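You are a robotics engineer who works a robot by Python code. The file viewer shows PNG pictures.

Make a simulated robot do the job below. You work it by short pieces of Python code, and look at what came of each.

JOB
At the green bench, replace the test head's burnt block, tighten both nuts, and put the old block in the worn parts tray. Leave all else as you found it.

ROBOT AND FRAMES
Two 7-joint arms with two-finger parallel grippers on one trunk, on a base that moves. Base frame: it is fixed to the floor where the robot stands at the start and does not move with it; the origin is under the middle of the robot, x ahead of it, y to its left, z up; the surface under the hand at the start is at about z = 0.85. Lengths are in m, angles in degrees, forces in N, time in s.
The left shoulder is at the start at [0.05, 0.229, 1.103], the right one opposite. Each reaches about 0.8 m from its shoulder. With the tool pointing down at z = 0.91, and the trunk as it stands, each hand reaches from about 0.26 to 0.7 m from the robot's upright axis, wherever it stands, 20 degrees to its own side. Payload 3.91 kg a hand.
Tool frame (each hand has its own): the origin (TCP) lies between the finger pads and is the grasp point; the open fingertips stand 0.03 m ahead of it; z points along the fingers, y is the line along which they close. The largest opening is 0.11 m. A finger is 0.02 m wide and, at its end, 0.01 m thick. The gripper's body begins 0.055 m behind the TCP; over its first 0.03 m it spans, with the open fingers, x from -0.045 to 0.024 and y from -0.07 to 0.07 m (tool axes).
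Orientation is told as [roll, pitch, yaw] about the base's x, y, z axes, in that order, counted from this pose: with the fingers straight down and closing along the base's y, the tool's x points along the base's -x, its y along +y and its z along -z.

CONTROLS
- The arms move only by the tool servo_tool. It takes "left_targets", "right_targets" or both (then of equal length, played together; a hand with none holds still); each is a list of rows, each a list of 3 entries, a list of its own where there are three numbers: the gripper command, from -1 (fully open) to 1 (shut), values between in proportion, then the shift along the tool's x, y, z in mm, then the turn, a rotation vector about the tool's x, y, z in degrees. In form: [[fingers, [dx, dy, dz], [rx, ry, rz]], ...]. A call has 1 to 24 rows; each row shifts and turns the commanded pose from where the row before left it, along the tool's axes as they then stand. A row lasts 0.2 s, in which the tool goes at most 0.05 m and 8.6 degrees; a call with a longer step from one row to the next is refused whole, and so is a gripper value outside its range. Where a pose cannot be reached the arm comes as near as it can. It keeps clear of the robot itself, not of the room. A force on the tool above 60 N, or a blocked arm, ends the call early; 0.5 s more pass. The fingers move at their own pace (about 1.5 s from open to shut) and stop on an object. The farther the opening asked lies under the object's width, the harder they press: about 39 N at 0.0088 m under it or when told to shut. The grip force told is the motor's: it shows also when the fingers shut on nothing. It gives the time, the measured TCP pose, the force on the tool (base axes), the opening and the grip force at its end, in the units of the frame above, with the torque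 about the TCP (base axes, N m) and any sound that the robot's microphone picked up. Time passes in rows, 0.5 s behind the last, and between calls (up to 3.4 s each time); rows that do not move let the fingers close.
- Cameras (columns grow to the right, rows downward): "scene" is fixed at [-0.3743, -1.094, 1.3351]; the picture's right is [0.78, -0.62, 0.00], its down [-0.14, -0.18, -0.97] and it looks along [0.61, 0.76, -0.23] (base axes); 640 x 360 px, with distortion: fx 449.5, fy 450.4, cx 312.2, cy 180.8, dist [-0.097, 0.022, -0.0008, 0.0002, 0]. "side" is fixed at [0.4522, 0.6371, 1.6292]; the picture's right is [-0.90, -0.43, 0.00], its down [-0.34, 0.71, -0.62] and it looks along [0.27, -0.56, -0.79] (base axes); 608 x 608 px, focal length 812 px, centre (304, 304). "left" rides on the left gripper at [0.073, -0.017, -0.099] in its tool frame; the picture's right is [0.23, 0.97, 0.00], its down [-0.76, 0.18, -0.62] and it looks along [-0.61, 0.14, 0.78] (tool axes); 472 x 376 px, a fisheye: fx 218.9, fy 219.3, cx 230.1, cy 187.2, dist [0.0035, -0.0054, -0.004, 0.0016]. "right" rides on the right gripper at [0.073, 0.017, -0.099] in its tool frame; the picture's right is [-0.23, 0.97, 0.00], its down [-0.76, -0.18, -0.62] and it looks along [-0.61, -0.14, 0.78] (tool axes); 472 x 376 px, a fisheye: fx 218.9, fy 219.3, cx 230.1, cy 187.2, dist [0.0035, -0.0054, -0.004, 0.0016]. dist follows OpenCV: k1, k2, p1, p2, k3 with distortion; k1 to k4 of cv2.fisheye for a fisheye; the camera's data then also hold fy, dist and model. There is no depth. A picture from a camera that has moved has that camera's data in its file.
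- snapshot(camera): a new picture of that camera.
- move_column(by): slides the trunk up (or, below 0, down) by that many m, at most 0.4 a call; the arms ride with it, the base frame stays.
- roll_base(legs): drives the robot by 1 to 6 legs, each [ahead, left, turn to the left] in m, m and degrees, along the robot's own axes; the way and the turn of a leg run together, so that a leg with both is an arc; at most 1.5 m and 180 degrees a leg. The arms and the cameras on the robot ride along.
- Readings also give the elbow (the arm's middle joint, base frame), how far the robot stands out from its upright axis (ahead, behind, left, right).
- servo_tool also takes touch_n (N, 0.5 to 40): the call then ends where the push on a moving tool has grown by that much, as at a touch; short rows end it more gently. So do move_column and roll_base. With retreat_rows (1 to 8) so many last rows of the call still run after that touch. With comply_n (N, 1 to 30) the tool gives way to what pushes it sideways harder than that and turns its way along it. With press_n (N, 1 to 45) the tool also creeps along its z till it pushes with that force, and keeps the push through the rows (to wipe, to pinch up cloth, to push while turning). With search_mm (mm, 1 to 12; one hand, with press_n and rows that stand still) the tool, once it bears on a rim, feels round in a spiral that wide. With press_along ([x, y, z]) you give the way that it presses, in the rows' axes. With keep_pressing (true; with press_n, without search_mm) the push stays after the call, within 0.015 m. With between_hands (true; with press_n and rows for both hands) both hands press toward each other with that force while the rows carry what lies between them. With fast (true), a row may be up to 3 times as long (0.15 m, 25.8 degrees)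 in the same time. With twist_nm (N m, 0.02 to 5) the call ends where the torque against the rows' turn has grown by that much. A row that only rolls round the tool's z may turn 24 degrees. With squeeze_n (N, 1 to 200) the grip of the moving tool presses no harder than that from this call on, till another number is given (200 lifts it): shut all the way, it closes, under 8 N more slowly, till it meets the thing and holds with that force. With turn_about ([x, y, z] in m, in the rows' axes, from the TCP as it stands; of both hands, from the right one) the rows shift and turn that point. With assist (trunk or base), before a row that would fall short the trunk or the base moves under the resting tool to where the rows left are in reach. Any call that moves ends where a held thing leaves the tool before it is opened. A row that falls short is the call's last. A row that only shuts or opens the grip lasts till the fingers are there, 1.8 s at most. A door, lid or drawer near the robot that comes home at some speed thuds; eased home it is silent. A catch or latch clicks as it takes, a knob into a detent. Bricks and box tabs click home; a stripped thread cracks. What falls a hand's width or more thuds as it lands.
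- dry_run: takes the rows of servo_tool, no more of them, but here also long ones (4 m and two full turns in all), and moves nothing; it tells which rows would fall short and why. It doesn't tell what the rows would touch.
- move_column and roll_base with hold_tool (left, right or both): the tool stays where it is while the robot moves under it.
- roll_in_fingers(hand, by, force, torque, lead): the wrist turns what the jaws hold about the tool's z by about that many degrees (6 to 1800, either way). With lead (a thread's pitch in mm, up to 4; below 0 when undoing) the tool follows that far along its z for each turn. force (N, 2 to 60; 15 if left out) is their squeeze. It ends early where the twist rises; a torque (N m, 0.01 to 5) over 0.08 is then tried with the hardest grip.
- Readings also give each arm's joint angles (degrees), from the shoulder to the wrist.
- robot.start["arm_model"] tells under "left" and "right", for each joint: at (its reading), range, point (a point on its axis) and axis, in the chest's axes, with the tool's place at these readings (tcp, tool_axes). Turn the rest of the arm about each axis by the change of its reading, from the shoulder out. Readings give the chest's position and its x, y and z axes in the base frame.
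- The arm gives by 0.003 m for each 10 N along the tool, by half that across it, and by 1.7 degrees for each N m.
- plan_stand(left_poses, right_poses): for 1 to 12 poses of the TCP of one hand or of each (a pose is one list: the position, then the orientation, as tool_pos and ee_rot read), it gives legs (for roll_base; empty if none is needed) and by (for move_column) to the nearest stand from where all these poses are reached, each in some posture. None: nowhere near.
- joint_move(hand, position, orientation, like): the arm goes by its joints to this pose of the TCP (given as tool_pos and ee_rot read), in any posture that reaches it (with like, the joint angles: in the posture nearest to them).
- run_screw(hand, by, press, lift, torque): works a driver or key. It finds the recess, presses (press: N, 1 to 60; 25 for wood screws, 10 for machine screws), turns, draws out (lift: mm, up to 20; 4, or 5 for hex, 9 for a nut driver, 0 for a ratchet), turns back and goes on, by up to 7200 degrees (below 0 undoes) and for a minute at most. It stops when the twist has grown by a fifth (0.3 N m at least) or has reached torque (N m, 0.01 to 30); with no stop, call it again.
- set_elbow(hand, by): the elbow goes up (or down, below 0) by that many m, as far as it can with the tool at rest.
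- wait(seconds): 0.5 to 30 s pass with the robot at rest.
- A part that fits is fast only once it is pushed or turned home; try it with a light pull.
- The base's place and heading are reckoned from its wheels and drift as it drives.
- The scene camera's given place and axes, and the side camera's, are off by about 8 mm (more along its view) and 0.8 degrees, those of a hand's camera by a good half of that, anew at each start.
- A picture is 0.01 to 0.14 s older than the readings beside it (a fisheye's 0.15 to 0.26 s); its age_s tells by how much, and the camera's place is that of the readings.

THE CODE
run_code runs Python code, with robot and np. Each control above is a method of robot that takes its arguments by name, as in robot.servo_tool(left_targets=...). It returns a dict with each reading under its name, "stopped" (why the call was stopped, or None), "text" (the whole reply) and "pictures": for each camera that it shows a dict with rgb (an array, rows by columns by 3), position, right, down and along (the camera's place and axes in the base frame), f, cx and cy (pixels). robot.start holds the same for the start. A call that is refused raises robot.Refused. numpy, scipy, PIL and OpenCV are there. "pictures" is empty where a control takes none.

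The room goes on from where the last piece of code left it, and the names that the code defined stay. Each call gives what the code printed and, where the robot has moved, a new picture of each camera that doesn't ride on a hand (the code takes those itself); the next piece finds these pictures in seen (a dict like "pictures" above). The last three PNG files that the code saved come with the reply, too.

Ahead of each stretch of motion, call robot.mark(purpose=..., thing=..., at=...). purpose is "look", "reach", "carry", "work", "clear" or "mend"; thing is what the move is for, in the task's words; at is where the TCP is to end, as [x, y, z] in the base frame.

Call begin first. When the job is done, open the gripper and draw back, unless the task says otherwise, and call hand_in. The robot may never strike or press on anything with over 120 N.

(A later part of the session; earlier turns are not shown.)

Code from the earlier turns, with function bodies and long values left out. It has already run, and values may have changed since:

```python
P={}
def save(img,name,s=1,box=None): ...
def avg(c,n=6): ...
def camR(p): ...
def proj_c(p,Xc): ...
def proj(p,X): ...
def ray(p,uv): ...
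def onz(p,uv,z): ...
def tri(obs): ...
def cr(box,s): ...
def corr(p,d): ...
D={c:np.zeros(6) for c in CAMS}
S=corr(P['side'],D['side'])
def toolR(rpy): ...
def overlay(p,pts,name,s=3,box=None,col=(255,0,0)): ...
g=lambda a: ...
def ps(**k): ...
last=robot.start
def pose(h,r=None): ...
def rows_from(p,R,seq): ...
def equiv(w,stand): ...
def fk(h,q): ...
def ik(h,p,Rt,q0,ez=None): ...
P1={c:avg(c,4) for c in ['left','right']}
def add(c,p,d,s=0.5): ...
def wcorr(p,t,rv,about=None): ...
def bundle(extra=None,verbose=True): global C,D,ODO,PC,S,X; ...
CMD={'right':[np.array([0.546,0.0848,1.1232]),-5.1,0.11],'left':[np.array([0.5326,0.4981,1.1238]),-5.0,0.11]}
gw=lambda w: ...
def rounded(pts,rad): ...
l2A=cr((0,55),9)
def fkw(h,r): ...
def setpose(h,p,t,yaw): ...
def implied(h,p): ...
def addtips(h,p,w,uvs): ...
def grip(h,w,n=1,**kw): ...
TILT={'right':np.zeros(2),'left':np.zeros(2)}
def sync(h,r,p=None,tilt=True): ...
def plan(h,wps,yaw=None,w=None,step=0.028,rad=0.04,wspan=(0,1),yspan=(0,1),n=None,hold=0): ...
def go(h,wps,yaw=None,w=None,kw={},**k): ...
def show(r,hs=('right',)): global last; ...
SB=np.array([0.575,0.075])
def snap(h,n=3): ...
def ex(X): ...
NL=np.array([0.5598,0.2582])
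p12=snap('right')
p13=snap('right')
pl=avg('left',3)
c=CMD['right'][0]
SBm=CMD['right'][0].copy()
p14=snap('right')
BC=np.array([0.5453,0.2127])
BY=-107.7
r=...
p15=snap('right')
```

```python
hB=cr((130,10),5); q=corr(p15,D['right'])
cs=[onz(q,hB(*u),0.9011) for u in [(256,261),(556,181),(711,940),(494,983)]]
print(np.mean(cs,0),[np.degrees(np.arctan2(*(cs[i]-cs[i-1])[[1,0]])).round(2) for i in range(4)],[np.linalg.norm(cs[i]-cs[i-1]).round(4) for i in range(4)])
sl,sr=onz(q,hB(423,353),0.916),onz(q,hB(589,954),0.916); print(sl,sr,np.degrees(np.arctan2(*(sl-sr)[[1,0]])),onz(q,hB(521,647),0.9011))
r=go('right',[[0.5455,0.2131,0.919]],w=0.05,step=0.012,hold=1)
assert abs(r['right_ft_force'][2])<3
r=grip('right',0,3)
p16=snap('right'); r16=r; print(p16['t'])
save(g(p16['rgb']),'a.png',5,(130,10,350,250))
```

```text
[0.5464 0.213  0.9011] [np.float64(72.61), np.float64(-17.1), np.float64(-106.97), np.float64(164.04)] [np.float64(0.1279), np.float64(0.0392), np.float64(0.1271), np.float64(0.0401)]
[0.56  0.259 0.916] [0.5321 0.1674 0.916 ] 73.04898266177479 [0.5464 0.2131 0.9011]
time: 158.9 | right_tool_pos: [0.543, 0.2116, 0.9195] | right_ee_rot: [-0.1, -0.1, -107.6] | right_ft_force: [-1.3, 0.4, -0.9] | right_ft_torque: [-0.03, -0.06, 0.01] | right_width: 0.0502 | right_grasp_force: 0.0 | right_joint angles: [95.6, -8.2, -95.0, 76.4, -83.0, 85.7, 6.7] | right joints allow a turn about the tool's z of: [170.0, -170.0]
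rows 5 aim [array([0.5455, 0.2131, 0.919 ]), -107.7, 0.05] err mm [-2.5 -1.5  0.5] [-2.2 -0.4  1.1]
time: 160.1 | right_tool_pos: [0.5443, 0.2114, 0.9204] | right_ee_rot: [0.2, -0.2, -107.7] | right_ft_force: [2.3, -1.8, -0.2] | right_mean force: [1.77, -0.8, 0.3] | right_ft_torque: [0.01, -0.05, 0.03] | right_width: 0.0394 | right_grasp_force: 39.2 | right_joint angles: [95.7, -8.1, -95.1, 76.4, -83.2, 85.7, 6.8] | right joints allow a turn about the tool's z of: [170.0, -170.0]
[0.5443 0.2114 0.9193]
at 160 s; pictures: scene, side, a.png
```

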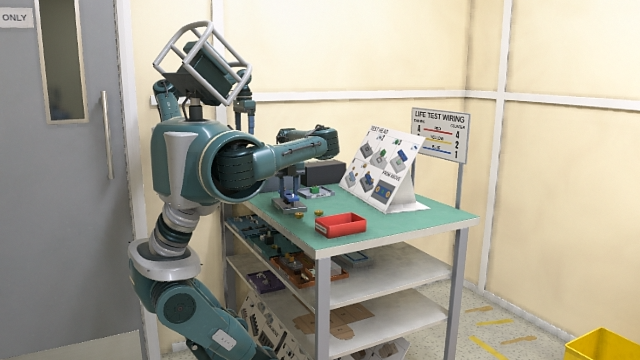

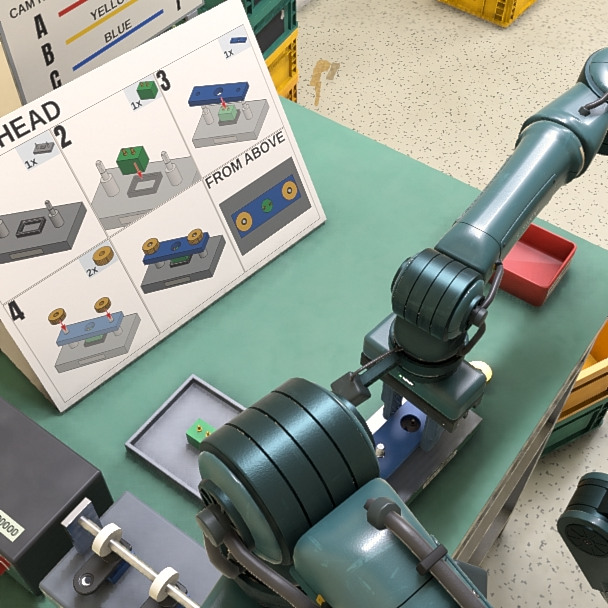

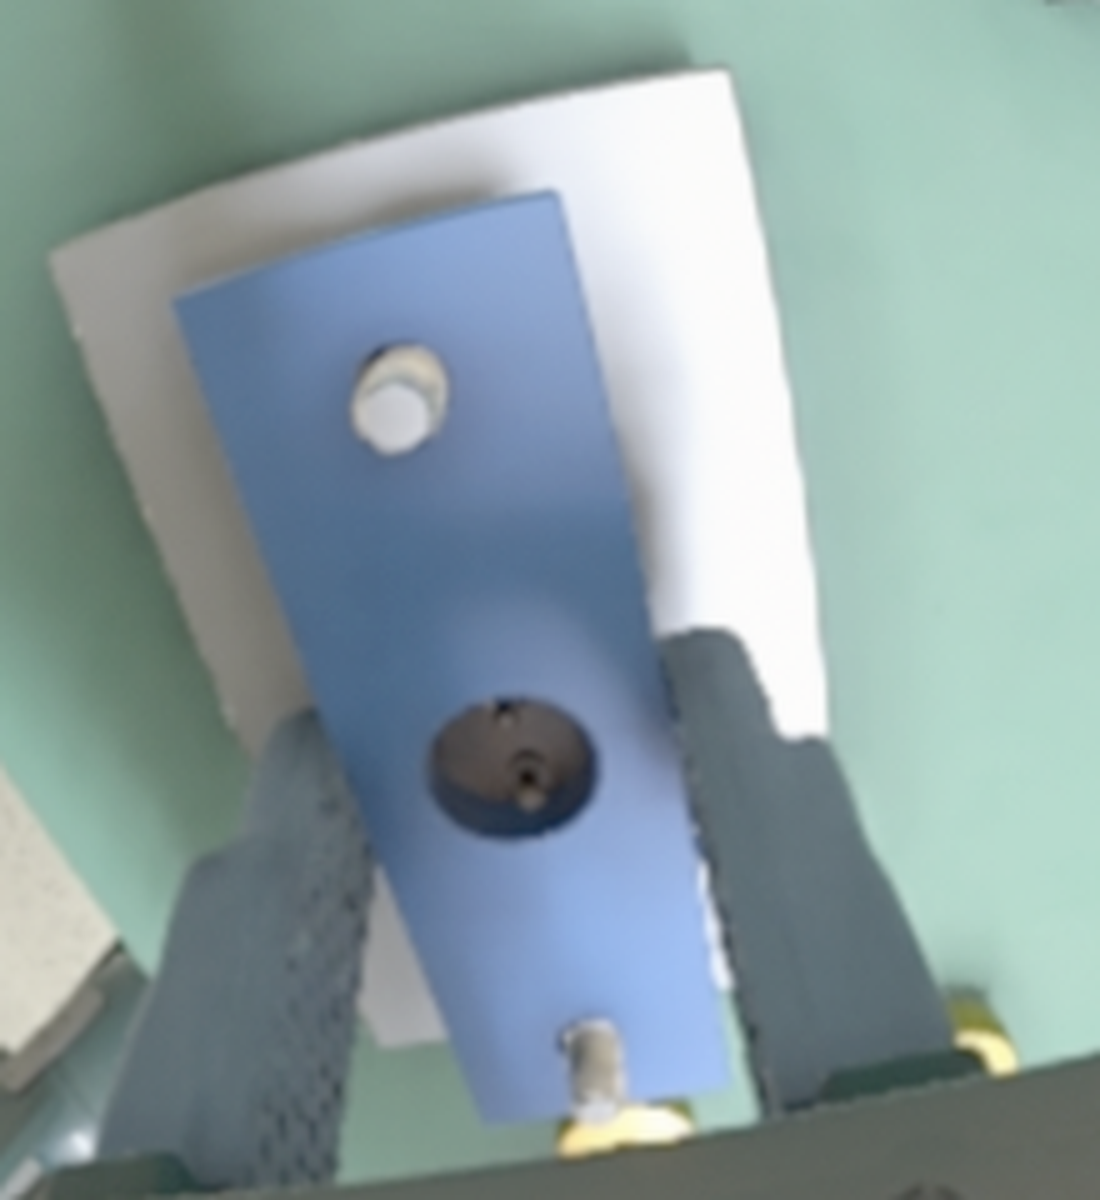

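```python
CMD['right'][0]=np.array([0.5439,0.2118,0.9195]); CMD['right'][1]=-107.65
BP=np.array([0.5448,0.2116]); PK=np.array([0.46,-0.38,0.99])
rows,_=plan('right',[[*BP,0.99],PK],rad=0.04,step=0.042); print(robot.dry_run(right_targets=rows)['text'])
robot.mark(purpose='carry',thing='clamp bar',at=list(PK))
r=go('right',[[*BP,0.921],[*BP,0.953]],step=0.009,rad=0.001)
assert not r['stopped'] and np.linalg.norm(r['right_ft_force'])<5
p17=snap('right'); r17=r; print(p17['t'])
r=go('right',[[*BP,0.99],PK],rad=0.04,step=0.042)
pl=snap('left',4); ps=avg('side',4)
save(g(p17['rgb']),'a.png',5,(130,10,350,250)); save(g(pl['rgb']),'b.png',9,(0,55,130,175)); save(g(ps['rgb']),'c.png',8,(360,310,510,500))
```

```text
every row is in reach
time: 161.5 | right_tool_pos: [0.5459, 0.2105, 0.9549] | right_ee_rot: [-0.1, 0.1, -107.7] | right_ft_force: [0.4, 0.5, -1.0] | right_ft_torque: [0.01, 0.02, 0.0] | right_width: 0.0394 | right_grasp_force: 38.9 | right_joint angles: [98.7, -8.1, -92.3, 75.5, -80.7, 88.8, 6.1] | right joints allow a turn about the tool's z of: [170.0, -170.0]
rows 5 aim [array([0.5448, 0.2116, 0.953 ]), -107.65, 0] err mm [ 1.1 -1.1  1.9] [1.  0.2 1.3]
[0.5458 0.2114 0.954 ]
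time: 165.2 | right_tool_pos: [0.4605, -0.3809, 0.9899] | right_ee_rot: [-0.1, 0.0, -107.7] | right_ft_force: [0.3, -0.1, -1.2] | right_ft_torque: [0.0, 0.02, -0.01] | right_width: 0.0394 | right_grasp_force: 38.8 | right_joint angles: [99.6, 86.6, -85.6, 103.9, -86.0, 103.5, -59.4] | right joints allow a turn about the tool's z of: [230.0, -110.0]
rows 16 aim [array([ 0.46, -0.38,  0.99]), -107.65, 0] err mm [ 0.5 -0.9 -0.1] [ 0.4 -0.5  0.9]
at 165 s; pictures: scene, side, a.png, b.png, c.png
```

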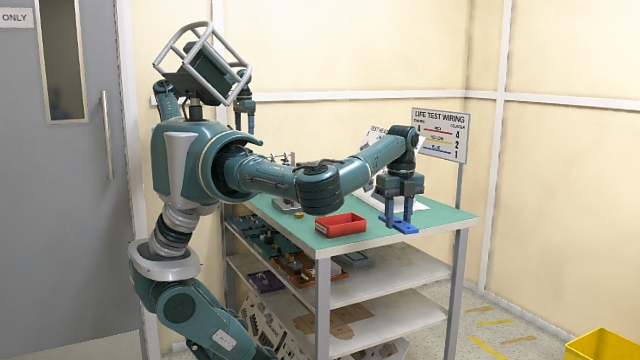

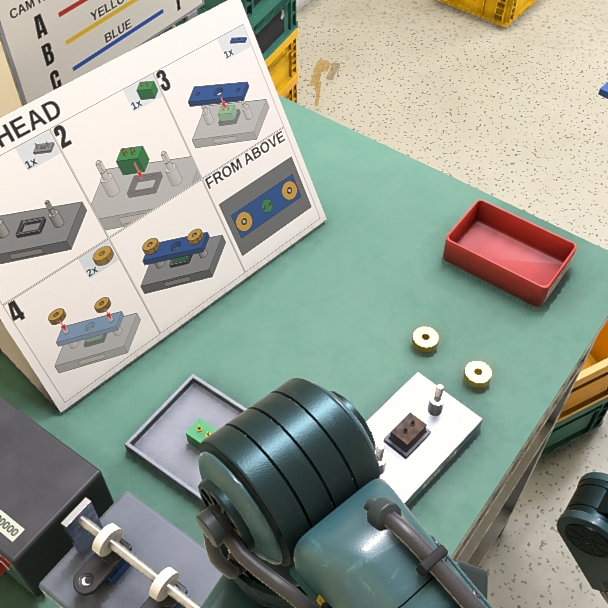

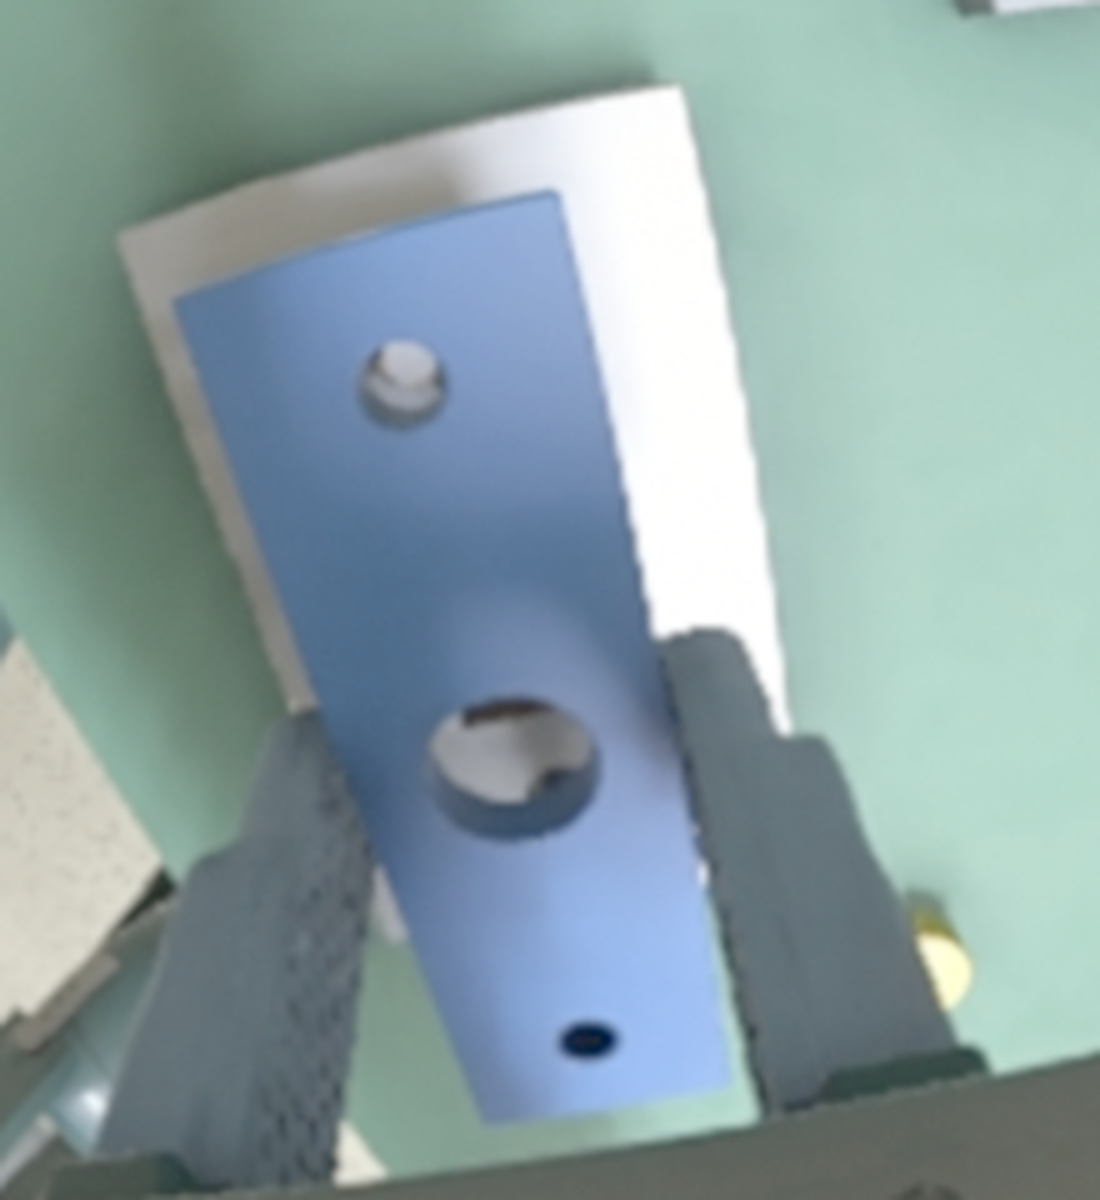

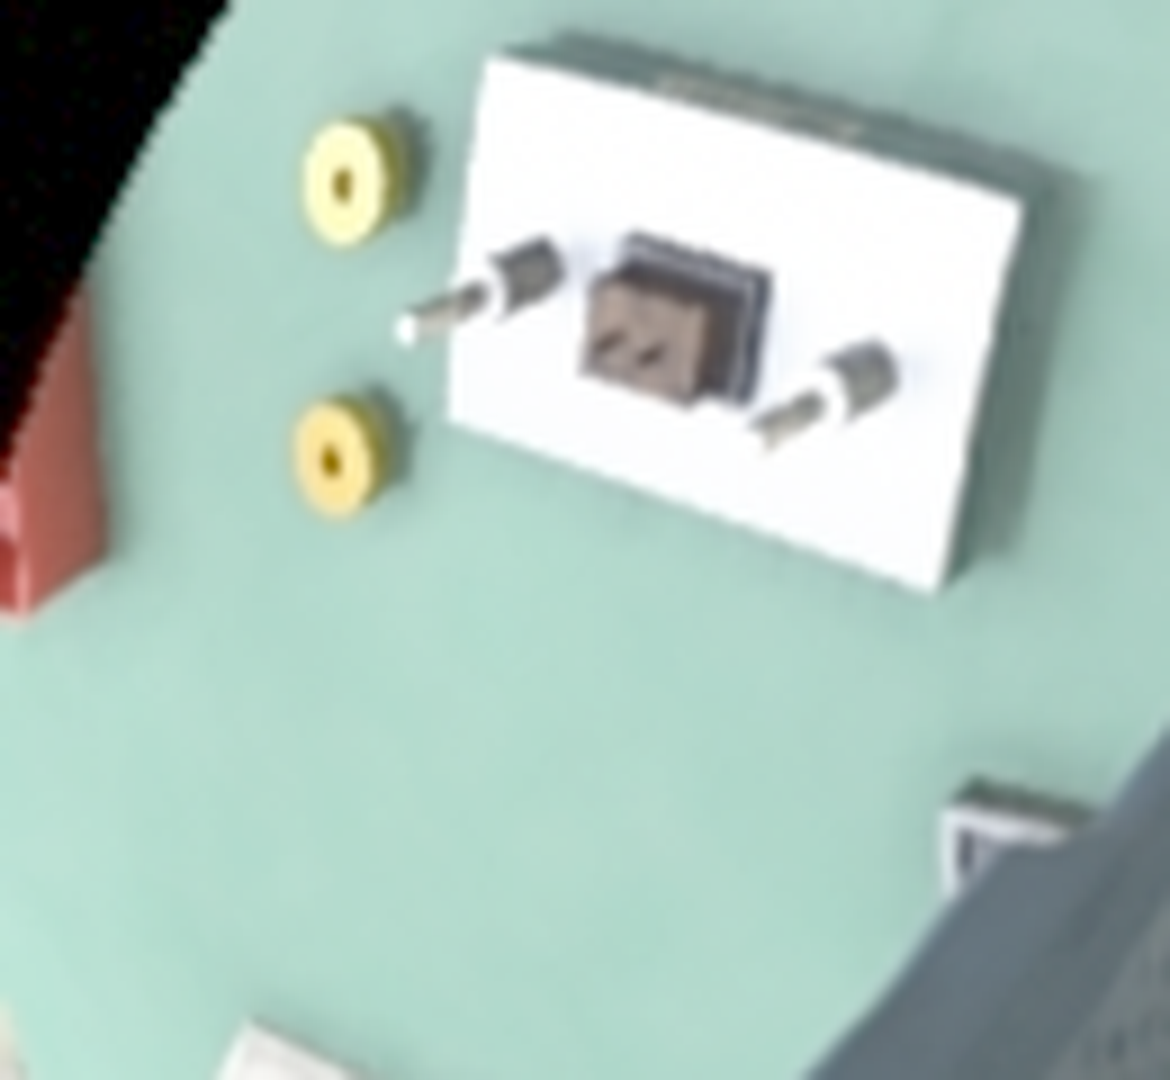

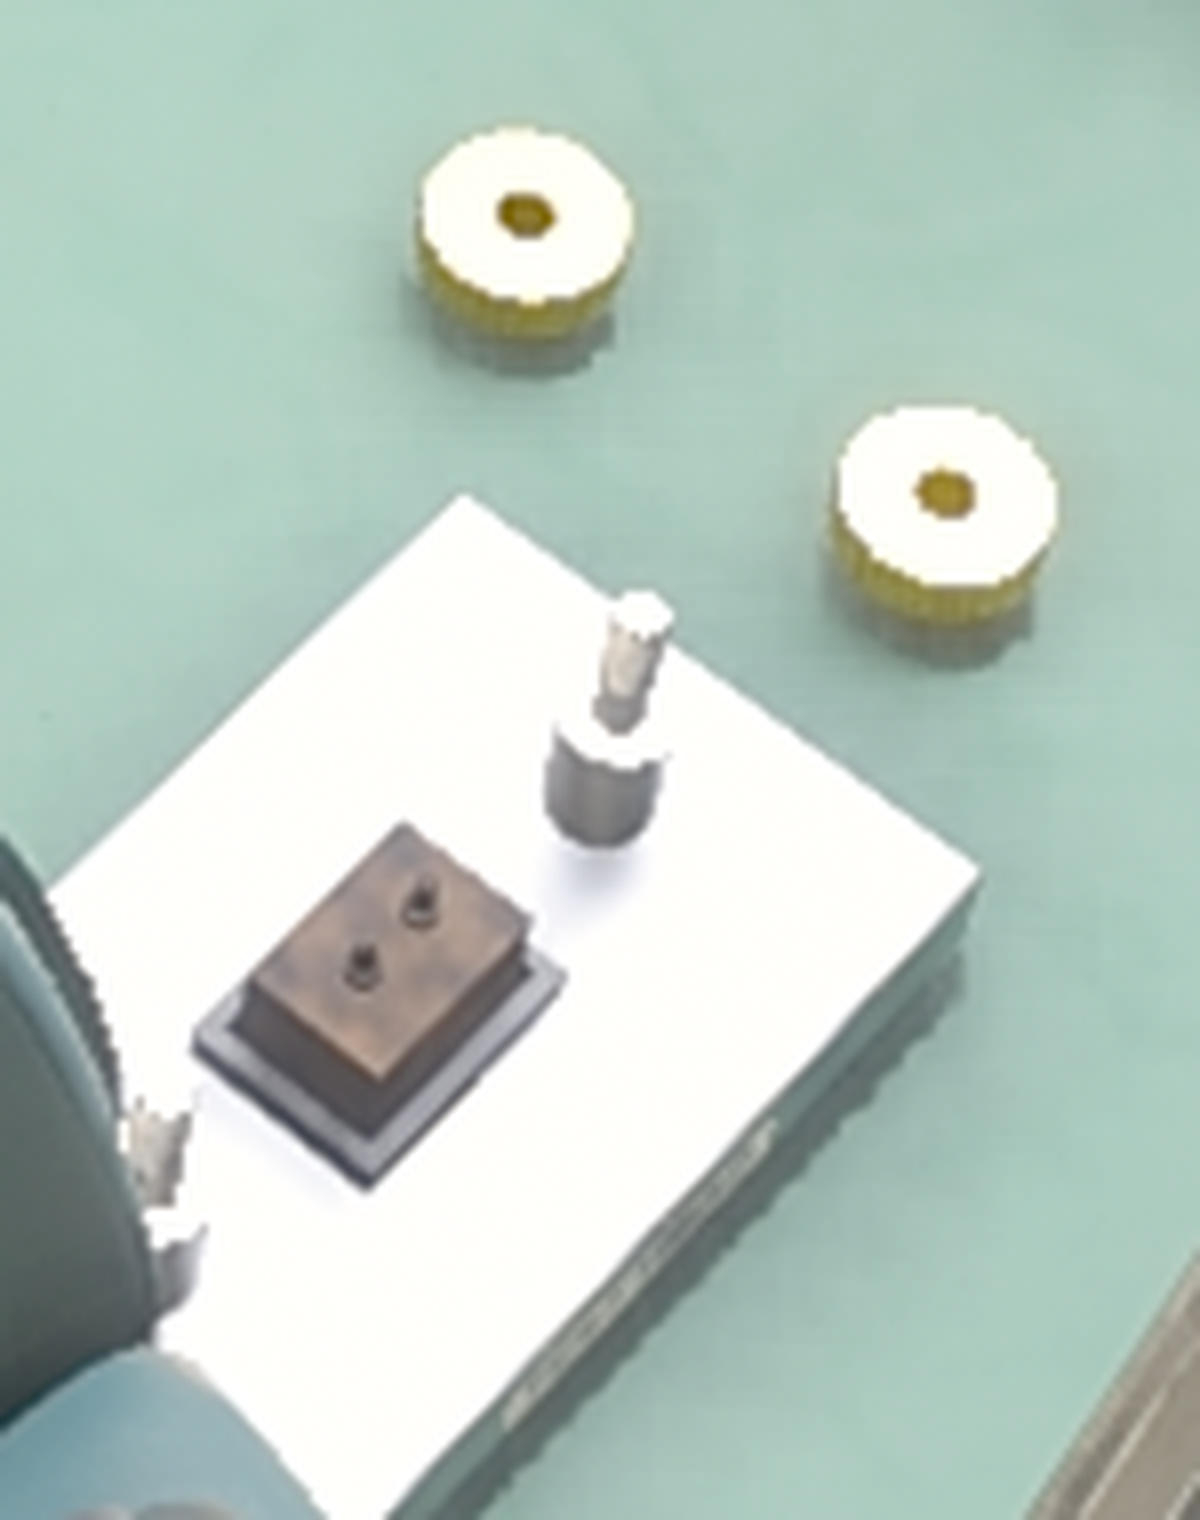

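```python
s3=cr((360,310),8); Lq=PC[id(P1['left'])]
sc=[(404,820),(533,918),(381,1079),(250,975)]; lc=[(580,372),(598,274),(712,305),(692,408)]
q=[tri([(S,s3(*a)),(Lq,l2A(*b))])[0] for a,b in zip(sc,lc)]; print(q,np.mean(q,0))
for z in [0.888,0.891,0.894]:
    q=[onz(S,s3(*u),z) for u in sc]
    print(z,np.mean(q,0),[np.linalg.norm(q[i]-q[i-1]).round(4) for i in range(4)],[np.degrees(np.arctan2(*(q[i]-q[i-1])[[1,0]])).round(1) for i in range(4)],np.mean([onz(Lq,l2A(*u),z) for u in lc],0))
for z in [0.872,0.875]:
    q=[onz(S,s3(*u),z) for u in [(569,972),(368,1178),(193,1035)]]; print('seat',z,(q[0]+q[2])/2,np.linalg.norm(q[0]-q[1]),np.linalg.norm(q[2]-q[1]))
print('nuts',onz(S,s3(946,493),0.865),onz(S,s3(526,214),0.865))
A=np.array(last['chest axes']).T; print(A); cp=np.array(last['chest position'])
def toch(p,yaw): return A.T@(np.array(p)-cp),A.T@toolR([0,0,yaw])
for n,p_,y_ in [('hover',[0.5455,0.213,0.98],72.5),('seat',[0.5455,0.213,0.908],72.5),('tray',[0.515,-0.088,0.89],72.5),('trayh',[0.515,-0.088,0.96],72.5),('spare',[0.736,0.304,0.895],-9.6)]:
    print(n,*ik('left',*toch(p_,y_),[97,36,-101,110,93,-82,100]))
q1=ik('left',*toch([0.5455,0.213,0.98],72.5),[97,36,-101,110,93,-82,150])[0]; q0=np.array(last['left_joint angles'])
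for s in np.linspace(0,1,11):
    t_,R_,pts=fk('left',q0+(q1-q0)*s); print(round(s,1),cp+A@t_,(A@R_)[:,2],cp+A@pts[3],cp+A@pts[5])
```

```text
[array([0.5506, 0.1946, 0.891 ]), array([0.5311, 0.1967, 0.8836]), array([0.5404, 0.2265, 0.8817]), array([0.5602, 0.2244, 0.8899])] [0.5456 0.2106 0.8865]
0.888 [0.5453 0.2113 0.888 ] [np.float64(0.0318), np.float64(0.0215), np.float64(0.032), np.float64(0.0219)] [np.float64(-107.2), np.float64(162.6), np.float64(73.5), np.float64(-17.8)] [0.5455 0.2118 0.888 ]
0.891 [0.5449 0.213  0.891 ] [np.float64(0.0317), np.float64(0.0214), np.float64(0.0319), np.float64(0.0218)] [np.float64(-107.2), np.float64(162.6), np.float64(73.5), np.float64(-17.8)] [0.5446 0.2142 0.891 ]
0.894 [0.5446 0.2147 0.894 ] [np.float64(0.0316), np.float64(0.0213), np.float64(0.0317), np.float64(0.0217)] [np.float64(-107.2), np.float64(162.6), np.float64(73.5), np.float64(-17.8)] [0.5438 0.2167 0.894 ]
seat 0.872 [0.5455 0.2105 0.872 ] 0.041875010984163685 0.029945235533323896
seat 0.875 [0.5451 0.2122 0.875 ] 0.041709090979430305 0.029826584492890357
nuts [0.505  0.0958 0.865 ] [0.5756 0.0759 0.865 ]
[[ 0.9963  0.086   0.0001]
 [-0.086   0.9963  0.    ]
 [-0.0001  0.      1.    ]]
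hover [ 112.   39. -104.  112.  106.  -84.  148.] 0.0 [0.287 0.407 0.093]
seat [  99.   39. -101.  114.   94.  -82.  151.] 0.0 [0.3   0.41  0.034]
tray [ 90. -16. -95.  66.  92. -86. 160.] 0.0 [0.342 0.123 0.001]
trayh [103. -16. -96.  66. 105. -86. 159.] 0.0 [0.335 0.122 0.063]
spare [ 90.  33. -94.  65.  92. -87.  27.] 0.0 [ 0.322  0.38  -0.001]
0.0 [0.533  0.4995 1.1249] [ 0.0015 -0.0001 -1.    ] [0.2554 0.6022 1.2607] [0.5327 0.4994 1.3149]
0.1 [0.5202 0.5295 1.0952] [ 0.0254 -0.1173 -0.9928] [0.2308 0.626  1.2215] [0.5154 0.5517 1.2838]
0.2 [0.5167 0.5348 1.0579] [ 0.0374 -0.2404 -0.97  ] [0.2225 0.6415 1.1769] [0.5096 0.5805 1.2422]
0.3 [0.5231 0.516  1.0217] [ 0.0307 -0.3535 -0.9349] [0.2313 0.6484 1.1331] [0.5172 0.5831 1.1994]
0.4 [0.536  0.4768 0.9937] [ 0.0024 -0.4407 -0.8977] [0.2555 0.6465 1.0967] [0.5356 0.5606 1.1642]
0.5 [0.5497 0.4236 0.9772] [-0.0438 -0.4884 -0.8715] [0.2915 0.6364 1.0727] [0.5581 0.5164 1.1428]
0.6 [0.5588 0.3643 0.9713] [-0.0953 -0.4873 -0.868 ] [0.3339 0.6189 1.0649] [0.5769 0.4569 1.1363]
0.7 [0.5603 0.3071 0.972 ] [-0.1333 -0.4336 -0.8912] [0.3768 0.5952 1.0747] [0.5857 0.3895 1.1414]
0.8 [0.5556 0.2598 0.9744] [-0.138  -0.329  -0.9342] [0.414  0.5666 1.1013] [0.5818 0.3223 1.1519]
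0.9 [0.5492 0.2282 0.9755] [-0.0952 -0.1809 -0.9789] [0.4403 0.5343 1.142 ] [0.5673 0.2625 1.1615]
1.0 [0.5472 0.216  0.9763] [-0.0027 -0.0004 -1.    ] [0.4517 0.4998 1.1924] [0.5477 0.216  1.1663]
at 165 s; pictures: none, as the robot has not moved
```

```python
print([onz(Lq,np.array(u)/2,0.94) for u in [(378,207),(527,250)]],[onz(Lq,np.array(u)/2,0.94) for u in [(436,230),(473,240)]],[onz(Lq,np.array(u)/2,1.0) for u in [(425,268),(472,280)]])
for end,y_ in [([0.5455,0.213,1.06],55),([0.535,0.26,1.08],40)]:
    q1=ik('left',*toch(end,y_),[97,36,-101,110,93,-82,130],ez=0.09)[0]; print(q1)
    for s in np.linspace(0,1,11):
        t_,R_,pts=fk('left',q0+(q1-q0)*s); print(round(s,1),cp+A@t_,(A@R_)[:,2],cp+A@pts[3])
```

```text
[array([0.5452, 0.4489, 0.94  ]), array([0.5622, 0.5562, 0.94  ])] [array([0.5573, 0.4904, 0.94  ]), array([0.561, 0.517, 0.94 ])] [array([0.5597, 0.4872, 1.    ]), array([0.5635, 0.5151, 1.    ])]
[ 111.   38.  -87.  107.  110. -100.  131.]
0.0 [0.533  0.4995 1.1249] [ 0.0015 -0.0001 -1.    ] [0.2554 0.6022 1.2607]
0.1 [0.5181 0.5284 1.1038] [ 0.0249 -0.12   -0.9925] [0.2309 0.626  1.2215]
0.2 [0.5126 0.5351 1.0752] [ 0.0365 -0.2449 -0.9689] [0.2228 0.6415 1.177 ]
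0.3 [0.5176 0.5203 1.0473] [ 0.0296 -0.3588 -0.9329] [0.2318 0.6483 1.1334]
0.4 [0.5301 0.4872 1.0268] [ 0.0009 -0.4461 -0.895 ] [0.2562 0.6464 1.0972]
0.5 [0.5448 0.4405 1.0174] [-0.0454 -0.4932 -0.8687] [0.2925 0.6362 1.0734]
0.6 [0.5564 0.3864 1.0189] [-0.0966 -0.4911 -0.8657] [0.3353 0.6184 1.0659]
0.7 [0.5613 0.3313 1.0283] [-0.1332 -0.436  -0.89  ] [0.3786 0.5941 1.076 ]
0.8 [0.5589 0.2811 1.041 ] [-0.135  -0.33   -0.9343] [0.4162 0.5645 1.1031]
0.9 [0.5519 0.2408 1.0534] [-0.0872 -0.1802 -0.9798] [0.4426 0.5309 1.1442]
1.0 [0.5446 0.2138 1.0644] [ 0.0127  0.0018 -0.9999] [0.454  0.4947 1.195 ]
[ 113.   46.  -86.  110.  113. -103.  112.]
0.0 [0.533  0.4995 1.1249] [ 0.0015 -0.0001 -1.    ] [0.2554 0.6022 1.2607]
0.1 [0.5159 0.5269 1.1077] [ 0.0222 -0.1082 -0.9939] [0.2299 0.6244 1.2256]
0.2 [0.5076 0.5345 1.0833] [ 0.0329 -0.223  -0.9743] [0.2194 0.6396 1.185 ]
0.3 [0.509  0.5231 1.059 ] [ 0.0278 -0.3295 -0.9438] [0.2248 0.6476 1.1447]
0.4 [0.5178 0.4954 1.0406] [ 0.0037 -0.4127 -0.9109] [0.2447 0.6482 1.1105]
0.5 [0.5298 0.4558 1.0318] [-0.0362 -0.4598 -0.8873] [0.2761 0.6418 1.0872]
0.6 [0.5401 0.4094 1.0327] [-0.0812 -0.4618 -0.8833] [0.3144 0.6289 1.0784]
0.7 [0.5455 0.3618 1.0411] [-0.1153 -0.4143 -0.9028] [0.3542 0.6104 1.0858]
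0.8 [0.545  0.3182 1.0534] [-0.1209 -0.3184 -0.9402] [0.3897 0.5872 1.1091]
0.9 [0.5401 0.2828 1.0667] [-0.0852 -0.1799 -0.98  ] [0.4159 0.5604 1.1461]
1.0 [0.534  0.2589 1.0798] [-0.0057 -0.0084 -0.9999] [0.4287 0.531  1.1931]
at 165 s; pictures: none, as the robot has not moved
```

```python
CMD['left']=[np.array([0.5324,0.4984,1.1243]),-5.0,0.11]
MID=[0.50,0.29,1.115]
rows,_=plan('left',[MID],yaw=35,w=0.05,step=0.04); print(len(rows),robot.dry_run(left_targets=rows)['text'])
rows,_=plan('left',[[0.5455,0.213,1.08],[0.5455,0.213,0.908]],yaw=72.5,w=0.05,step=0.04); print(len(rows),robot.dry_run(left_targets=rows)['text'])
for ez in [0.1,0.16,0.2]:
  qa=ik('left',*toch(MID,35),q0,ez=ez)[0]
  q1=ik('left',*toch([0.5455,0.213,1.02],72.5),[97,36,-101,110,93,-82,130],ez=0.09)[0]; print(qa,q1)
  for s in np.linspace(0,1,6):
        t_,R_,pts=fk('left',qa+(q1-qa)*s); print(round(s,1),cp+A@t_,(A@R_)[:,2],cp+A@pts[3])
```

```text
7 every row is in reach
13 every row is in reach
[ -59.  128.   94.  114.  120. -107.  107.] [111.  39. -95. 110. 108. -92. 148.]
0.0 [0.4995 0.2914 1.1179] [ 0.002  -0.0029 -1.    ] [0.3962 0.5568 1.2097]
0.2 [0.5074 0.4213 1.1216] [ 0.0765 -0.0252 -0.9967] [0.2868 0.6196 1.2086]
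0.4 [0.5039 0.4732 1.0697] [ 0.0887 -0.2824 -0.9552] [0.2429 0.6478 1.1242]
0.6 [0.5329 0.4009 1.0206] [ 0.0001 -0.5013 -0.8653] [0.3002 0.6304 1.0501]
0.8 [0.5465 0.2737 1.0175] [-0.1227 -0.4195 -0.8994] [0.403  0.5745 1.0713]
1.0 [0.546  0.2132 1.0193] [ 0.003 -0.004 -1.   ] [0.4524 0.4993 1.1913]
[-39. 130.  69. 114. 127. -96. 100.] [111.  39. -95. 110. 108. -92. 148.]
0.0 [0.4988 0.2916 1.1149] [-0.0119  0.001  -0.9999] [0.3594 0.5534 1.2636]
0.2 [0.5076 0.421  1.1175] [ 0.0877 -0.1251 -0.9883] [0.2605 0.6201 1.2241]
0.4 [0.5101 0.4575 1.0656] [ 0.1012 -0.3772 -0.9206] [0.2384 0.648  1.1286]
0.6 [0.5366 0.3833 1.0231] [-0.0079 -0.5378 -0.8431] [0.305  0.6304 1.0605]
0.8 [0.5461 0.2692 1.0181] [-0.1251 -0.417  -0.9002] [0.4035 0.5752 1.0827]
1.0 [0.546  0.2132 1.0193] [ 0.003 -0.004 -1.   ] [0.4524 0.4993 1.1913]
[-27. 135.  54. 114. 132. -88.  94.] [111.  39. -95. 110. 108. -92. 148.]
0.0 [0.5014 0.2885 1.1153] [ 0.0067  0.0034 -1.    ] [0.3332 0.5379 1.3023]
0.2 [0.5095 0.4207 1.1225] [ 0.1234 -0.1637 -0.9788] [0.241  0.6139 1.2446]
0.4 [0.513  0.4544 1.0699] [ 0.1313 -0.4132 -0.9011] [0.2287 0.6477 1.1412]
0.6 [0.5384 0.381  1.0265] [ 0.0056 -0.5556 -0.8314] [0.3006 0.6333 1.0712]
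0.8 [0.5468 0.2707 1.0187] [-0.1202 -0.4213 -0.8989] [0.4004 0.5784 1.0899]
1.0 [0.546  0.2132 1.0193] [ 0.003 -0.004 -1.   ] [0.4524 0.4993 1.1913]
at 165 s; pictures: scene, side
```

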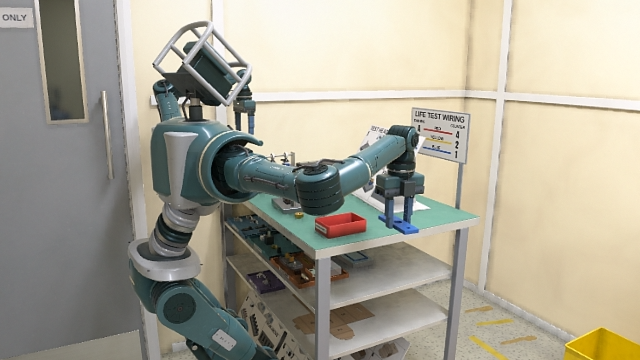

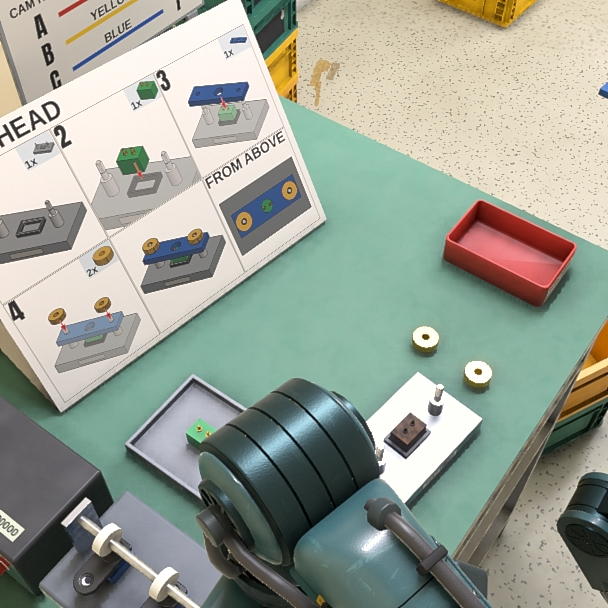

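```python
def boxd(p,lo,hi): return np.linalg.norm(np.maximum(0,np.maximum(np.array(lo)-p,p-np.array(hi))))
def clear(qa,qb):
    d=9; zs=9; ym=0
    for s in np.linspace(0,1,21):
        t_,R_,pts=fk('left',qa+(qb-qa)*s); T=cp+A@t_; RR=A@R_; zs=min(zs,T[2]); ym=max(ym,T[1])
        for v in [(0,.065,.03),(0,-.065,.03),(0.1,-.017,-.09),(-.045,.07,-.055),(-.045,-.07,-.055)]:
            p=T+RR@np.array(v); d=min(d,boxd(p,[0.555,0.47,0.85],[0.76,0.53,1.02]),boxd(p,[0.545,0.43,0.85],[0.76,0.56,0.94]))
    return round(d,3),round(zs,3),round(ym,3)
for end,y_ in [([0.50,0.30,1.12],35),([0.50,0.26,1.11],45),([0.48,0.30,1.11],35),([0.51,0.25,1.12],45),([0.47,0.33,1.12],25)]:
  for ez in [0.06,0.1,0.14]:
    q1,e,el=ik('left',*toch(end,y_),[97,36,-101,110,93,-82,130],ez=ez); print(end,q1,e,el[2],clear(q0,q1))
```

```text
[0.5, 0.3, 1.12] [ 109.   52.  -71.  114.  117. -115.  110.] 0.0 0.073 (np.float64(0.058), np.float64(1.061), np.float64(0.53))
[0.5, 0.3, 1.12] [ 120.   53.  -84.  114.  120. -109.  107.] 0.0 0.102 (np.float64(0.059), np.float64(1.061), np.float64(0.531))
[0.5, 0.3, 1.12] [ 134.   53. -102.  114.  124. -101.  102.] 0.0 0.14 (np.float64(0.053), np.float64(1.058), np.float64(0.531))
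[0.5, 0.26, 1.11] [ 104.   44.  -67.  114.  114. -115.  127.] 0.0 0.064 (np.float64(0.048), np.float64(1.05), np.float64(0.528))
[0.5, 0.26, 1.11] [ 116.   47.  -81.  114.  118. -107.  123.] 0.0 0.102 (np.float64(0.052), np.float64(1.054), np.float64(0.528))
[0.5, 0.26, 1.11] [129.  47. -97. 114. 123. -99. 118.] 0.0 0.14 (np.float64(0.049), np.float64(1.054), np.float64(0.529))
[0.48, 0.3, 1.11] [ 106.   53.  -68.  119.  118. -115.  114.] 0.0 0.063 (np.float64(0.063), np.float64(1.059), np.float64(0.525))
[0.48, 0.3, 1.11] [ 121.   55.  -85.  119.  121. -107.  109.] 0.0 0.101 (np.float64(0.064), np.float64(1.062), np.float64(0.527))
[0.48, 0.3, 1.11] [ 137.   54. -104.  119.  125.  -99.  104.] 0.0 0.139 (np.float64(0.059), np.float64(1.06), np.float64(0.528))
[0.51, 0.25, 1.12] [ 106.   42.  -68.  110.  114. -115.  126.] 0.0 0.074 (np.float64(0.047), np.float64(1.052), np.float64(0.53))
[0.51, 0.25, 1.12] [ 114.   43.  -79.  110.  117. -109.  123.] 0.0 0.102 (np.float64(0.048), np.float64(1.051), np.float64(0.53))
[0.51, 0.25, 1.12] [ 127.   44.  -94.  110.  122. -101.  118.] 0.0 0.141 (np.float64(0.046), np.float64(1.055), np.float64(0.53))
[0.47, 0.33, 1.12] [ 112.   59.  -72.  120.  121. -115.   99.] 0.0 0.072 (np.float64(0.075), np.float64(1.07), np.float64(0.525))
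[0.47, 0.33, 1.12] [ 126.   61.  -88.  120.  123. -109.   95.] 0.0 0.101 (np.float64(0.074), np.float64(1.07), np.float64(0.528))
[0.47, 0.33, 1.12] [ 144.   59. -109.  120.  127. -101.   90.] 0.0 0.138 (np.float64(0.068), np.float64(1.067), np.float64(0.529))
at 165 s; pictures: none, as the robot has not moved
```

```python
L0=PC[id(P['left'])]
print([onz(L0,np.array(u)/3,0.0) for u in [(897,124),(903,107),(950,148),(935,185),(865,310)]])
# post edge higher up: rays in plan view
for u in [(897,124),(1100,168),(1360,285),(1100,108),(1290,155)]:
    d=ray(L0,np.array(u)/3); print(u,np.degrees(np.arctan2(d[1],d[0])))
print([onz(Lq,np.array(u)/2,0.0) for u in [(578,7),(615,24),(567,140)]])
save(g(pl['rgb']),'a.png',4,(250,0,472,150)); save(g(seen['scene']['rgb']),'b.png',4,(70,40,270,300))
```

```text
[array([0.1837, 0.7593, 0.    ]), array([0.1481, 0.7602, 0.    ]), array([0.1891, 0.8699, 0.    ]), array([0.2692, 0.8658, 0.    ]), array([0.5523, 0.8177, 0.    ])]
(897, 124) 106.59463284707319
(1100, 168) 104.6507979584908
(1360, 285) 103.02037513592755
(1100, 108) 113.67897483577957
(1290, 155) 112.57329805749055
[array([0.1775, 0.7601, 0.    ]), array([0.1952, 0.8673, 0.    ]), array([0.5635, 0.8068, 0.    ])]
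at 165 s; pictures: a.png, b.png
```

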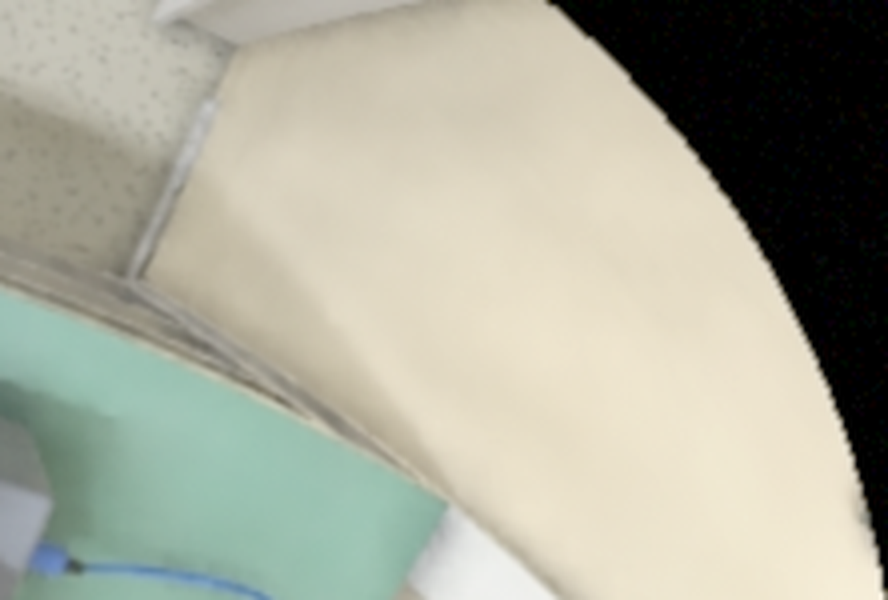

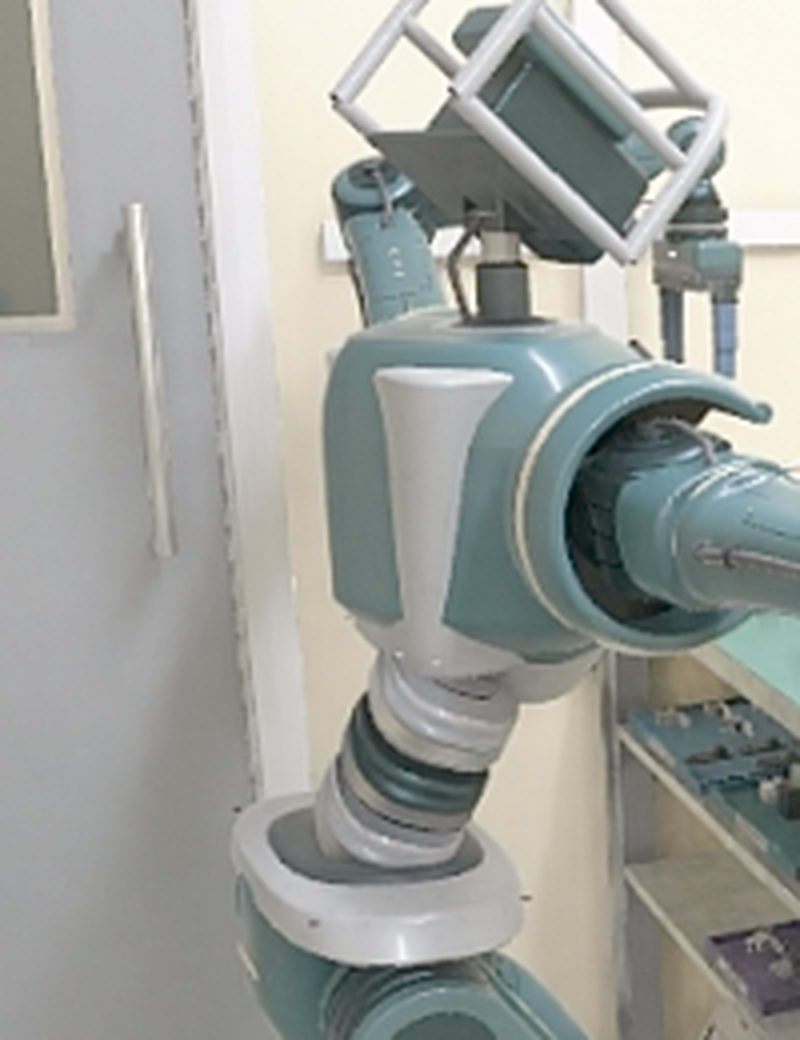

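```python
OB=np.array([0.5452,0.2127]); OY=72.7
robot.mark(purpose='reach',thing='burnt block',at=[*OB,0.909])
r=show(robot.joint_move(hand='left',position=[0.485,0.29,1.115],orientation=[0,0,38],like=[120,53,-85,118,120,-107,112]),('left',))
assert not r['stopped']
print(fkw('left',r))
CMD['left']=[np.array([0.485,0.29,1.115]),38,0.11]
assert np.linalg.norm(np.array(r['left_tool_pos'])-CMD['left'][0])<0.006
r=go('left',[[*OB,1.01],[*OB,0.942]],yaw=OY,w=0.042,hold=1)
p18=snap('left'); print(p18['t'])
overlay(corr(p18,D['left']),list(X.values())+[[*p18['t'][:2],0.891]],'a.png',5,(120,10,340,250))
```

```text
time: 169.8 | left_tool_pos: [0.4848, 0.2891, 1.115] | left_ee_rot: [-0.1, -0.2, 38.2] | left_ft_force: [-0.2, 0.3, 0.8] | left_ft_torque: [0.0, 0.02, 0.0] | left_width: 0.1101 | left_grasp_force: 0.0 | left_joint angles: [118.8, 52.7, -82.4, 117.1, 120.5, -108.0, 113.6]
[0.485  0.2906 1.1152]
time: 172.0 | left_tool_pos: [0.546, 0.2125, 0.9437] | left_ee_rot: [-0.1, -0.1, 72.6] | left_ft_force: [0.2, -0.1, 0.7] | left_ft_torque: [0.01, -0.02, 0.01] | left_width: 0.0416 | left_grasp_force: 0.0 | left_joint angles: [102.3, 39.6, -98.6, 113.1, 98.3, -85.8, 149.9] | left joints allow a turn about the tool's z of: [320.0, -20.0]
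rows 10 aim [array([0.5452, 0.2127, 0.942 ]), 72.7, 0.042] err mm [ 0.8 -0.2  1.7] [1.5 1.2 1.1]
[0.5462 0.2129 0.9434]
at 172 s; pictures: scene, side, a.png
```

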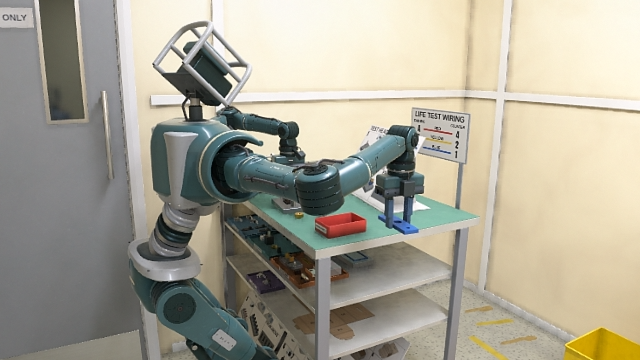

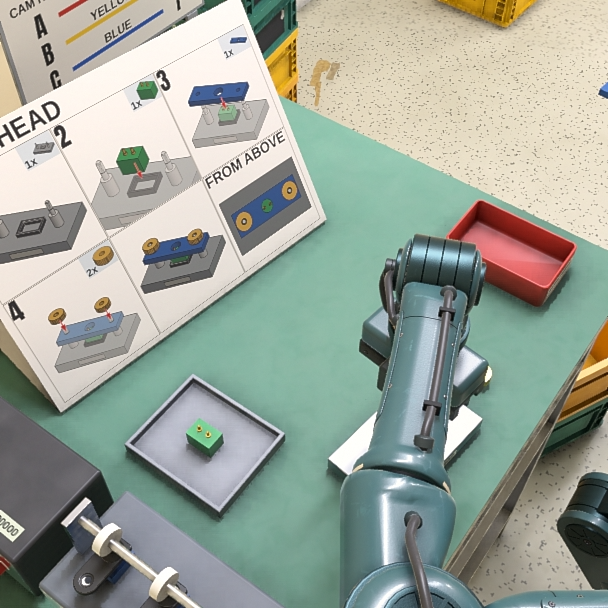

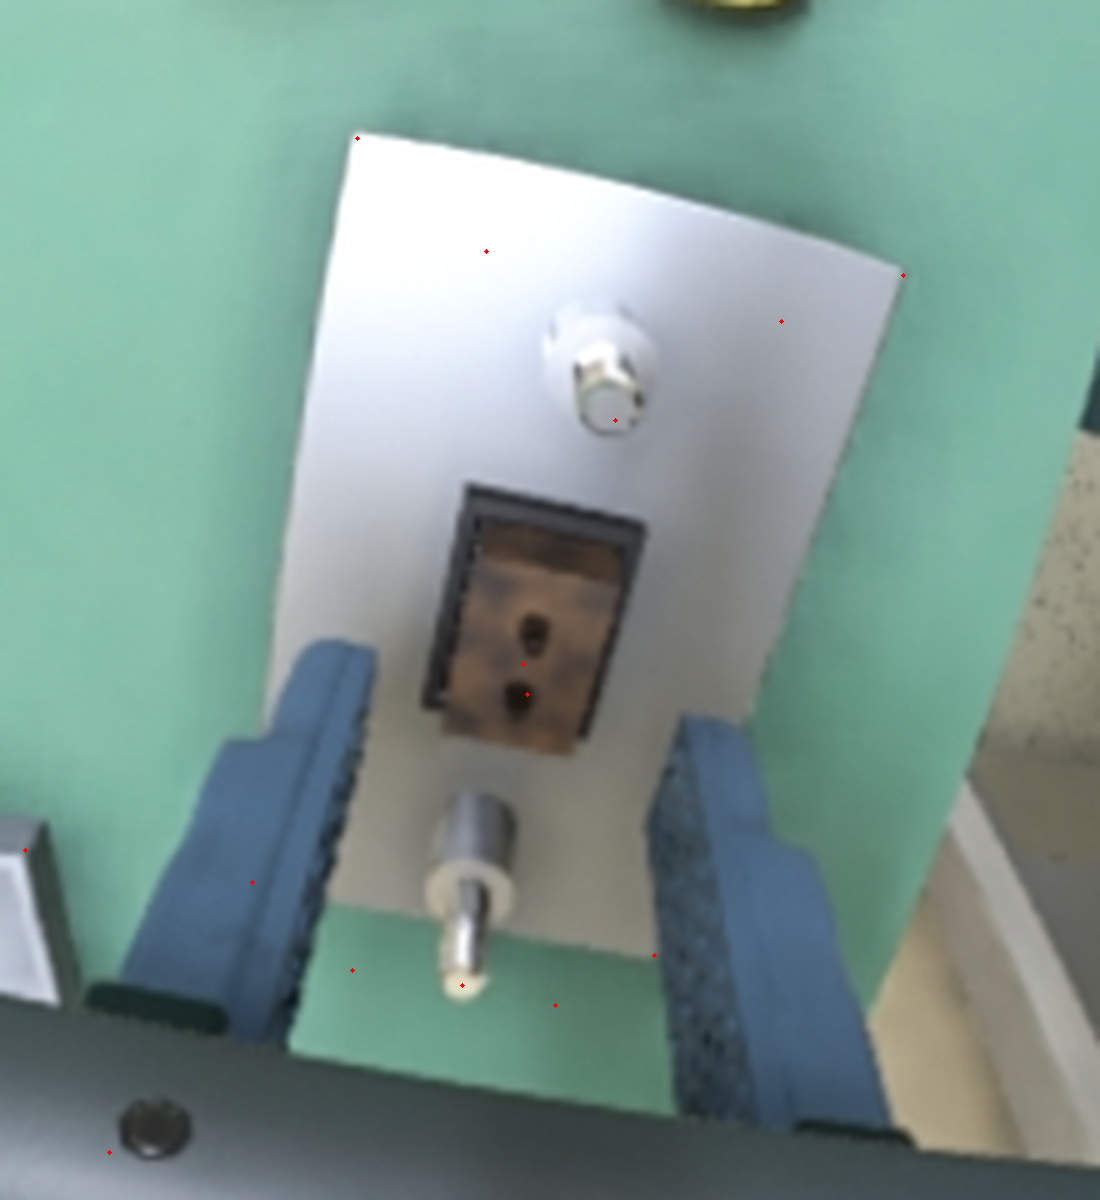

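```python
p18=snap('left',4); print(p18['t'],implied('left',avg('left',1)))
save(g(p18['rgb']),'a.png',12,(185,90,275,180)); save(p18['rgb'],'b.png',5,(120,10,340,250))
```

```text
[0.5462 0.2129 0.9434] [0.5459 0.2123 0.9433]
at 172 s; pictures: a.png, b.png
```

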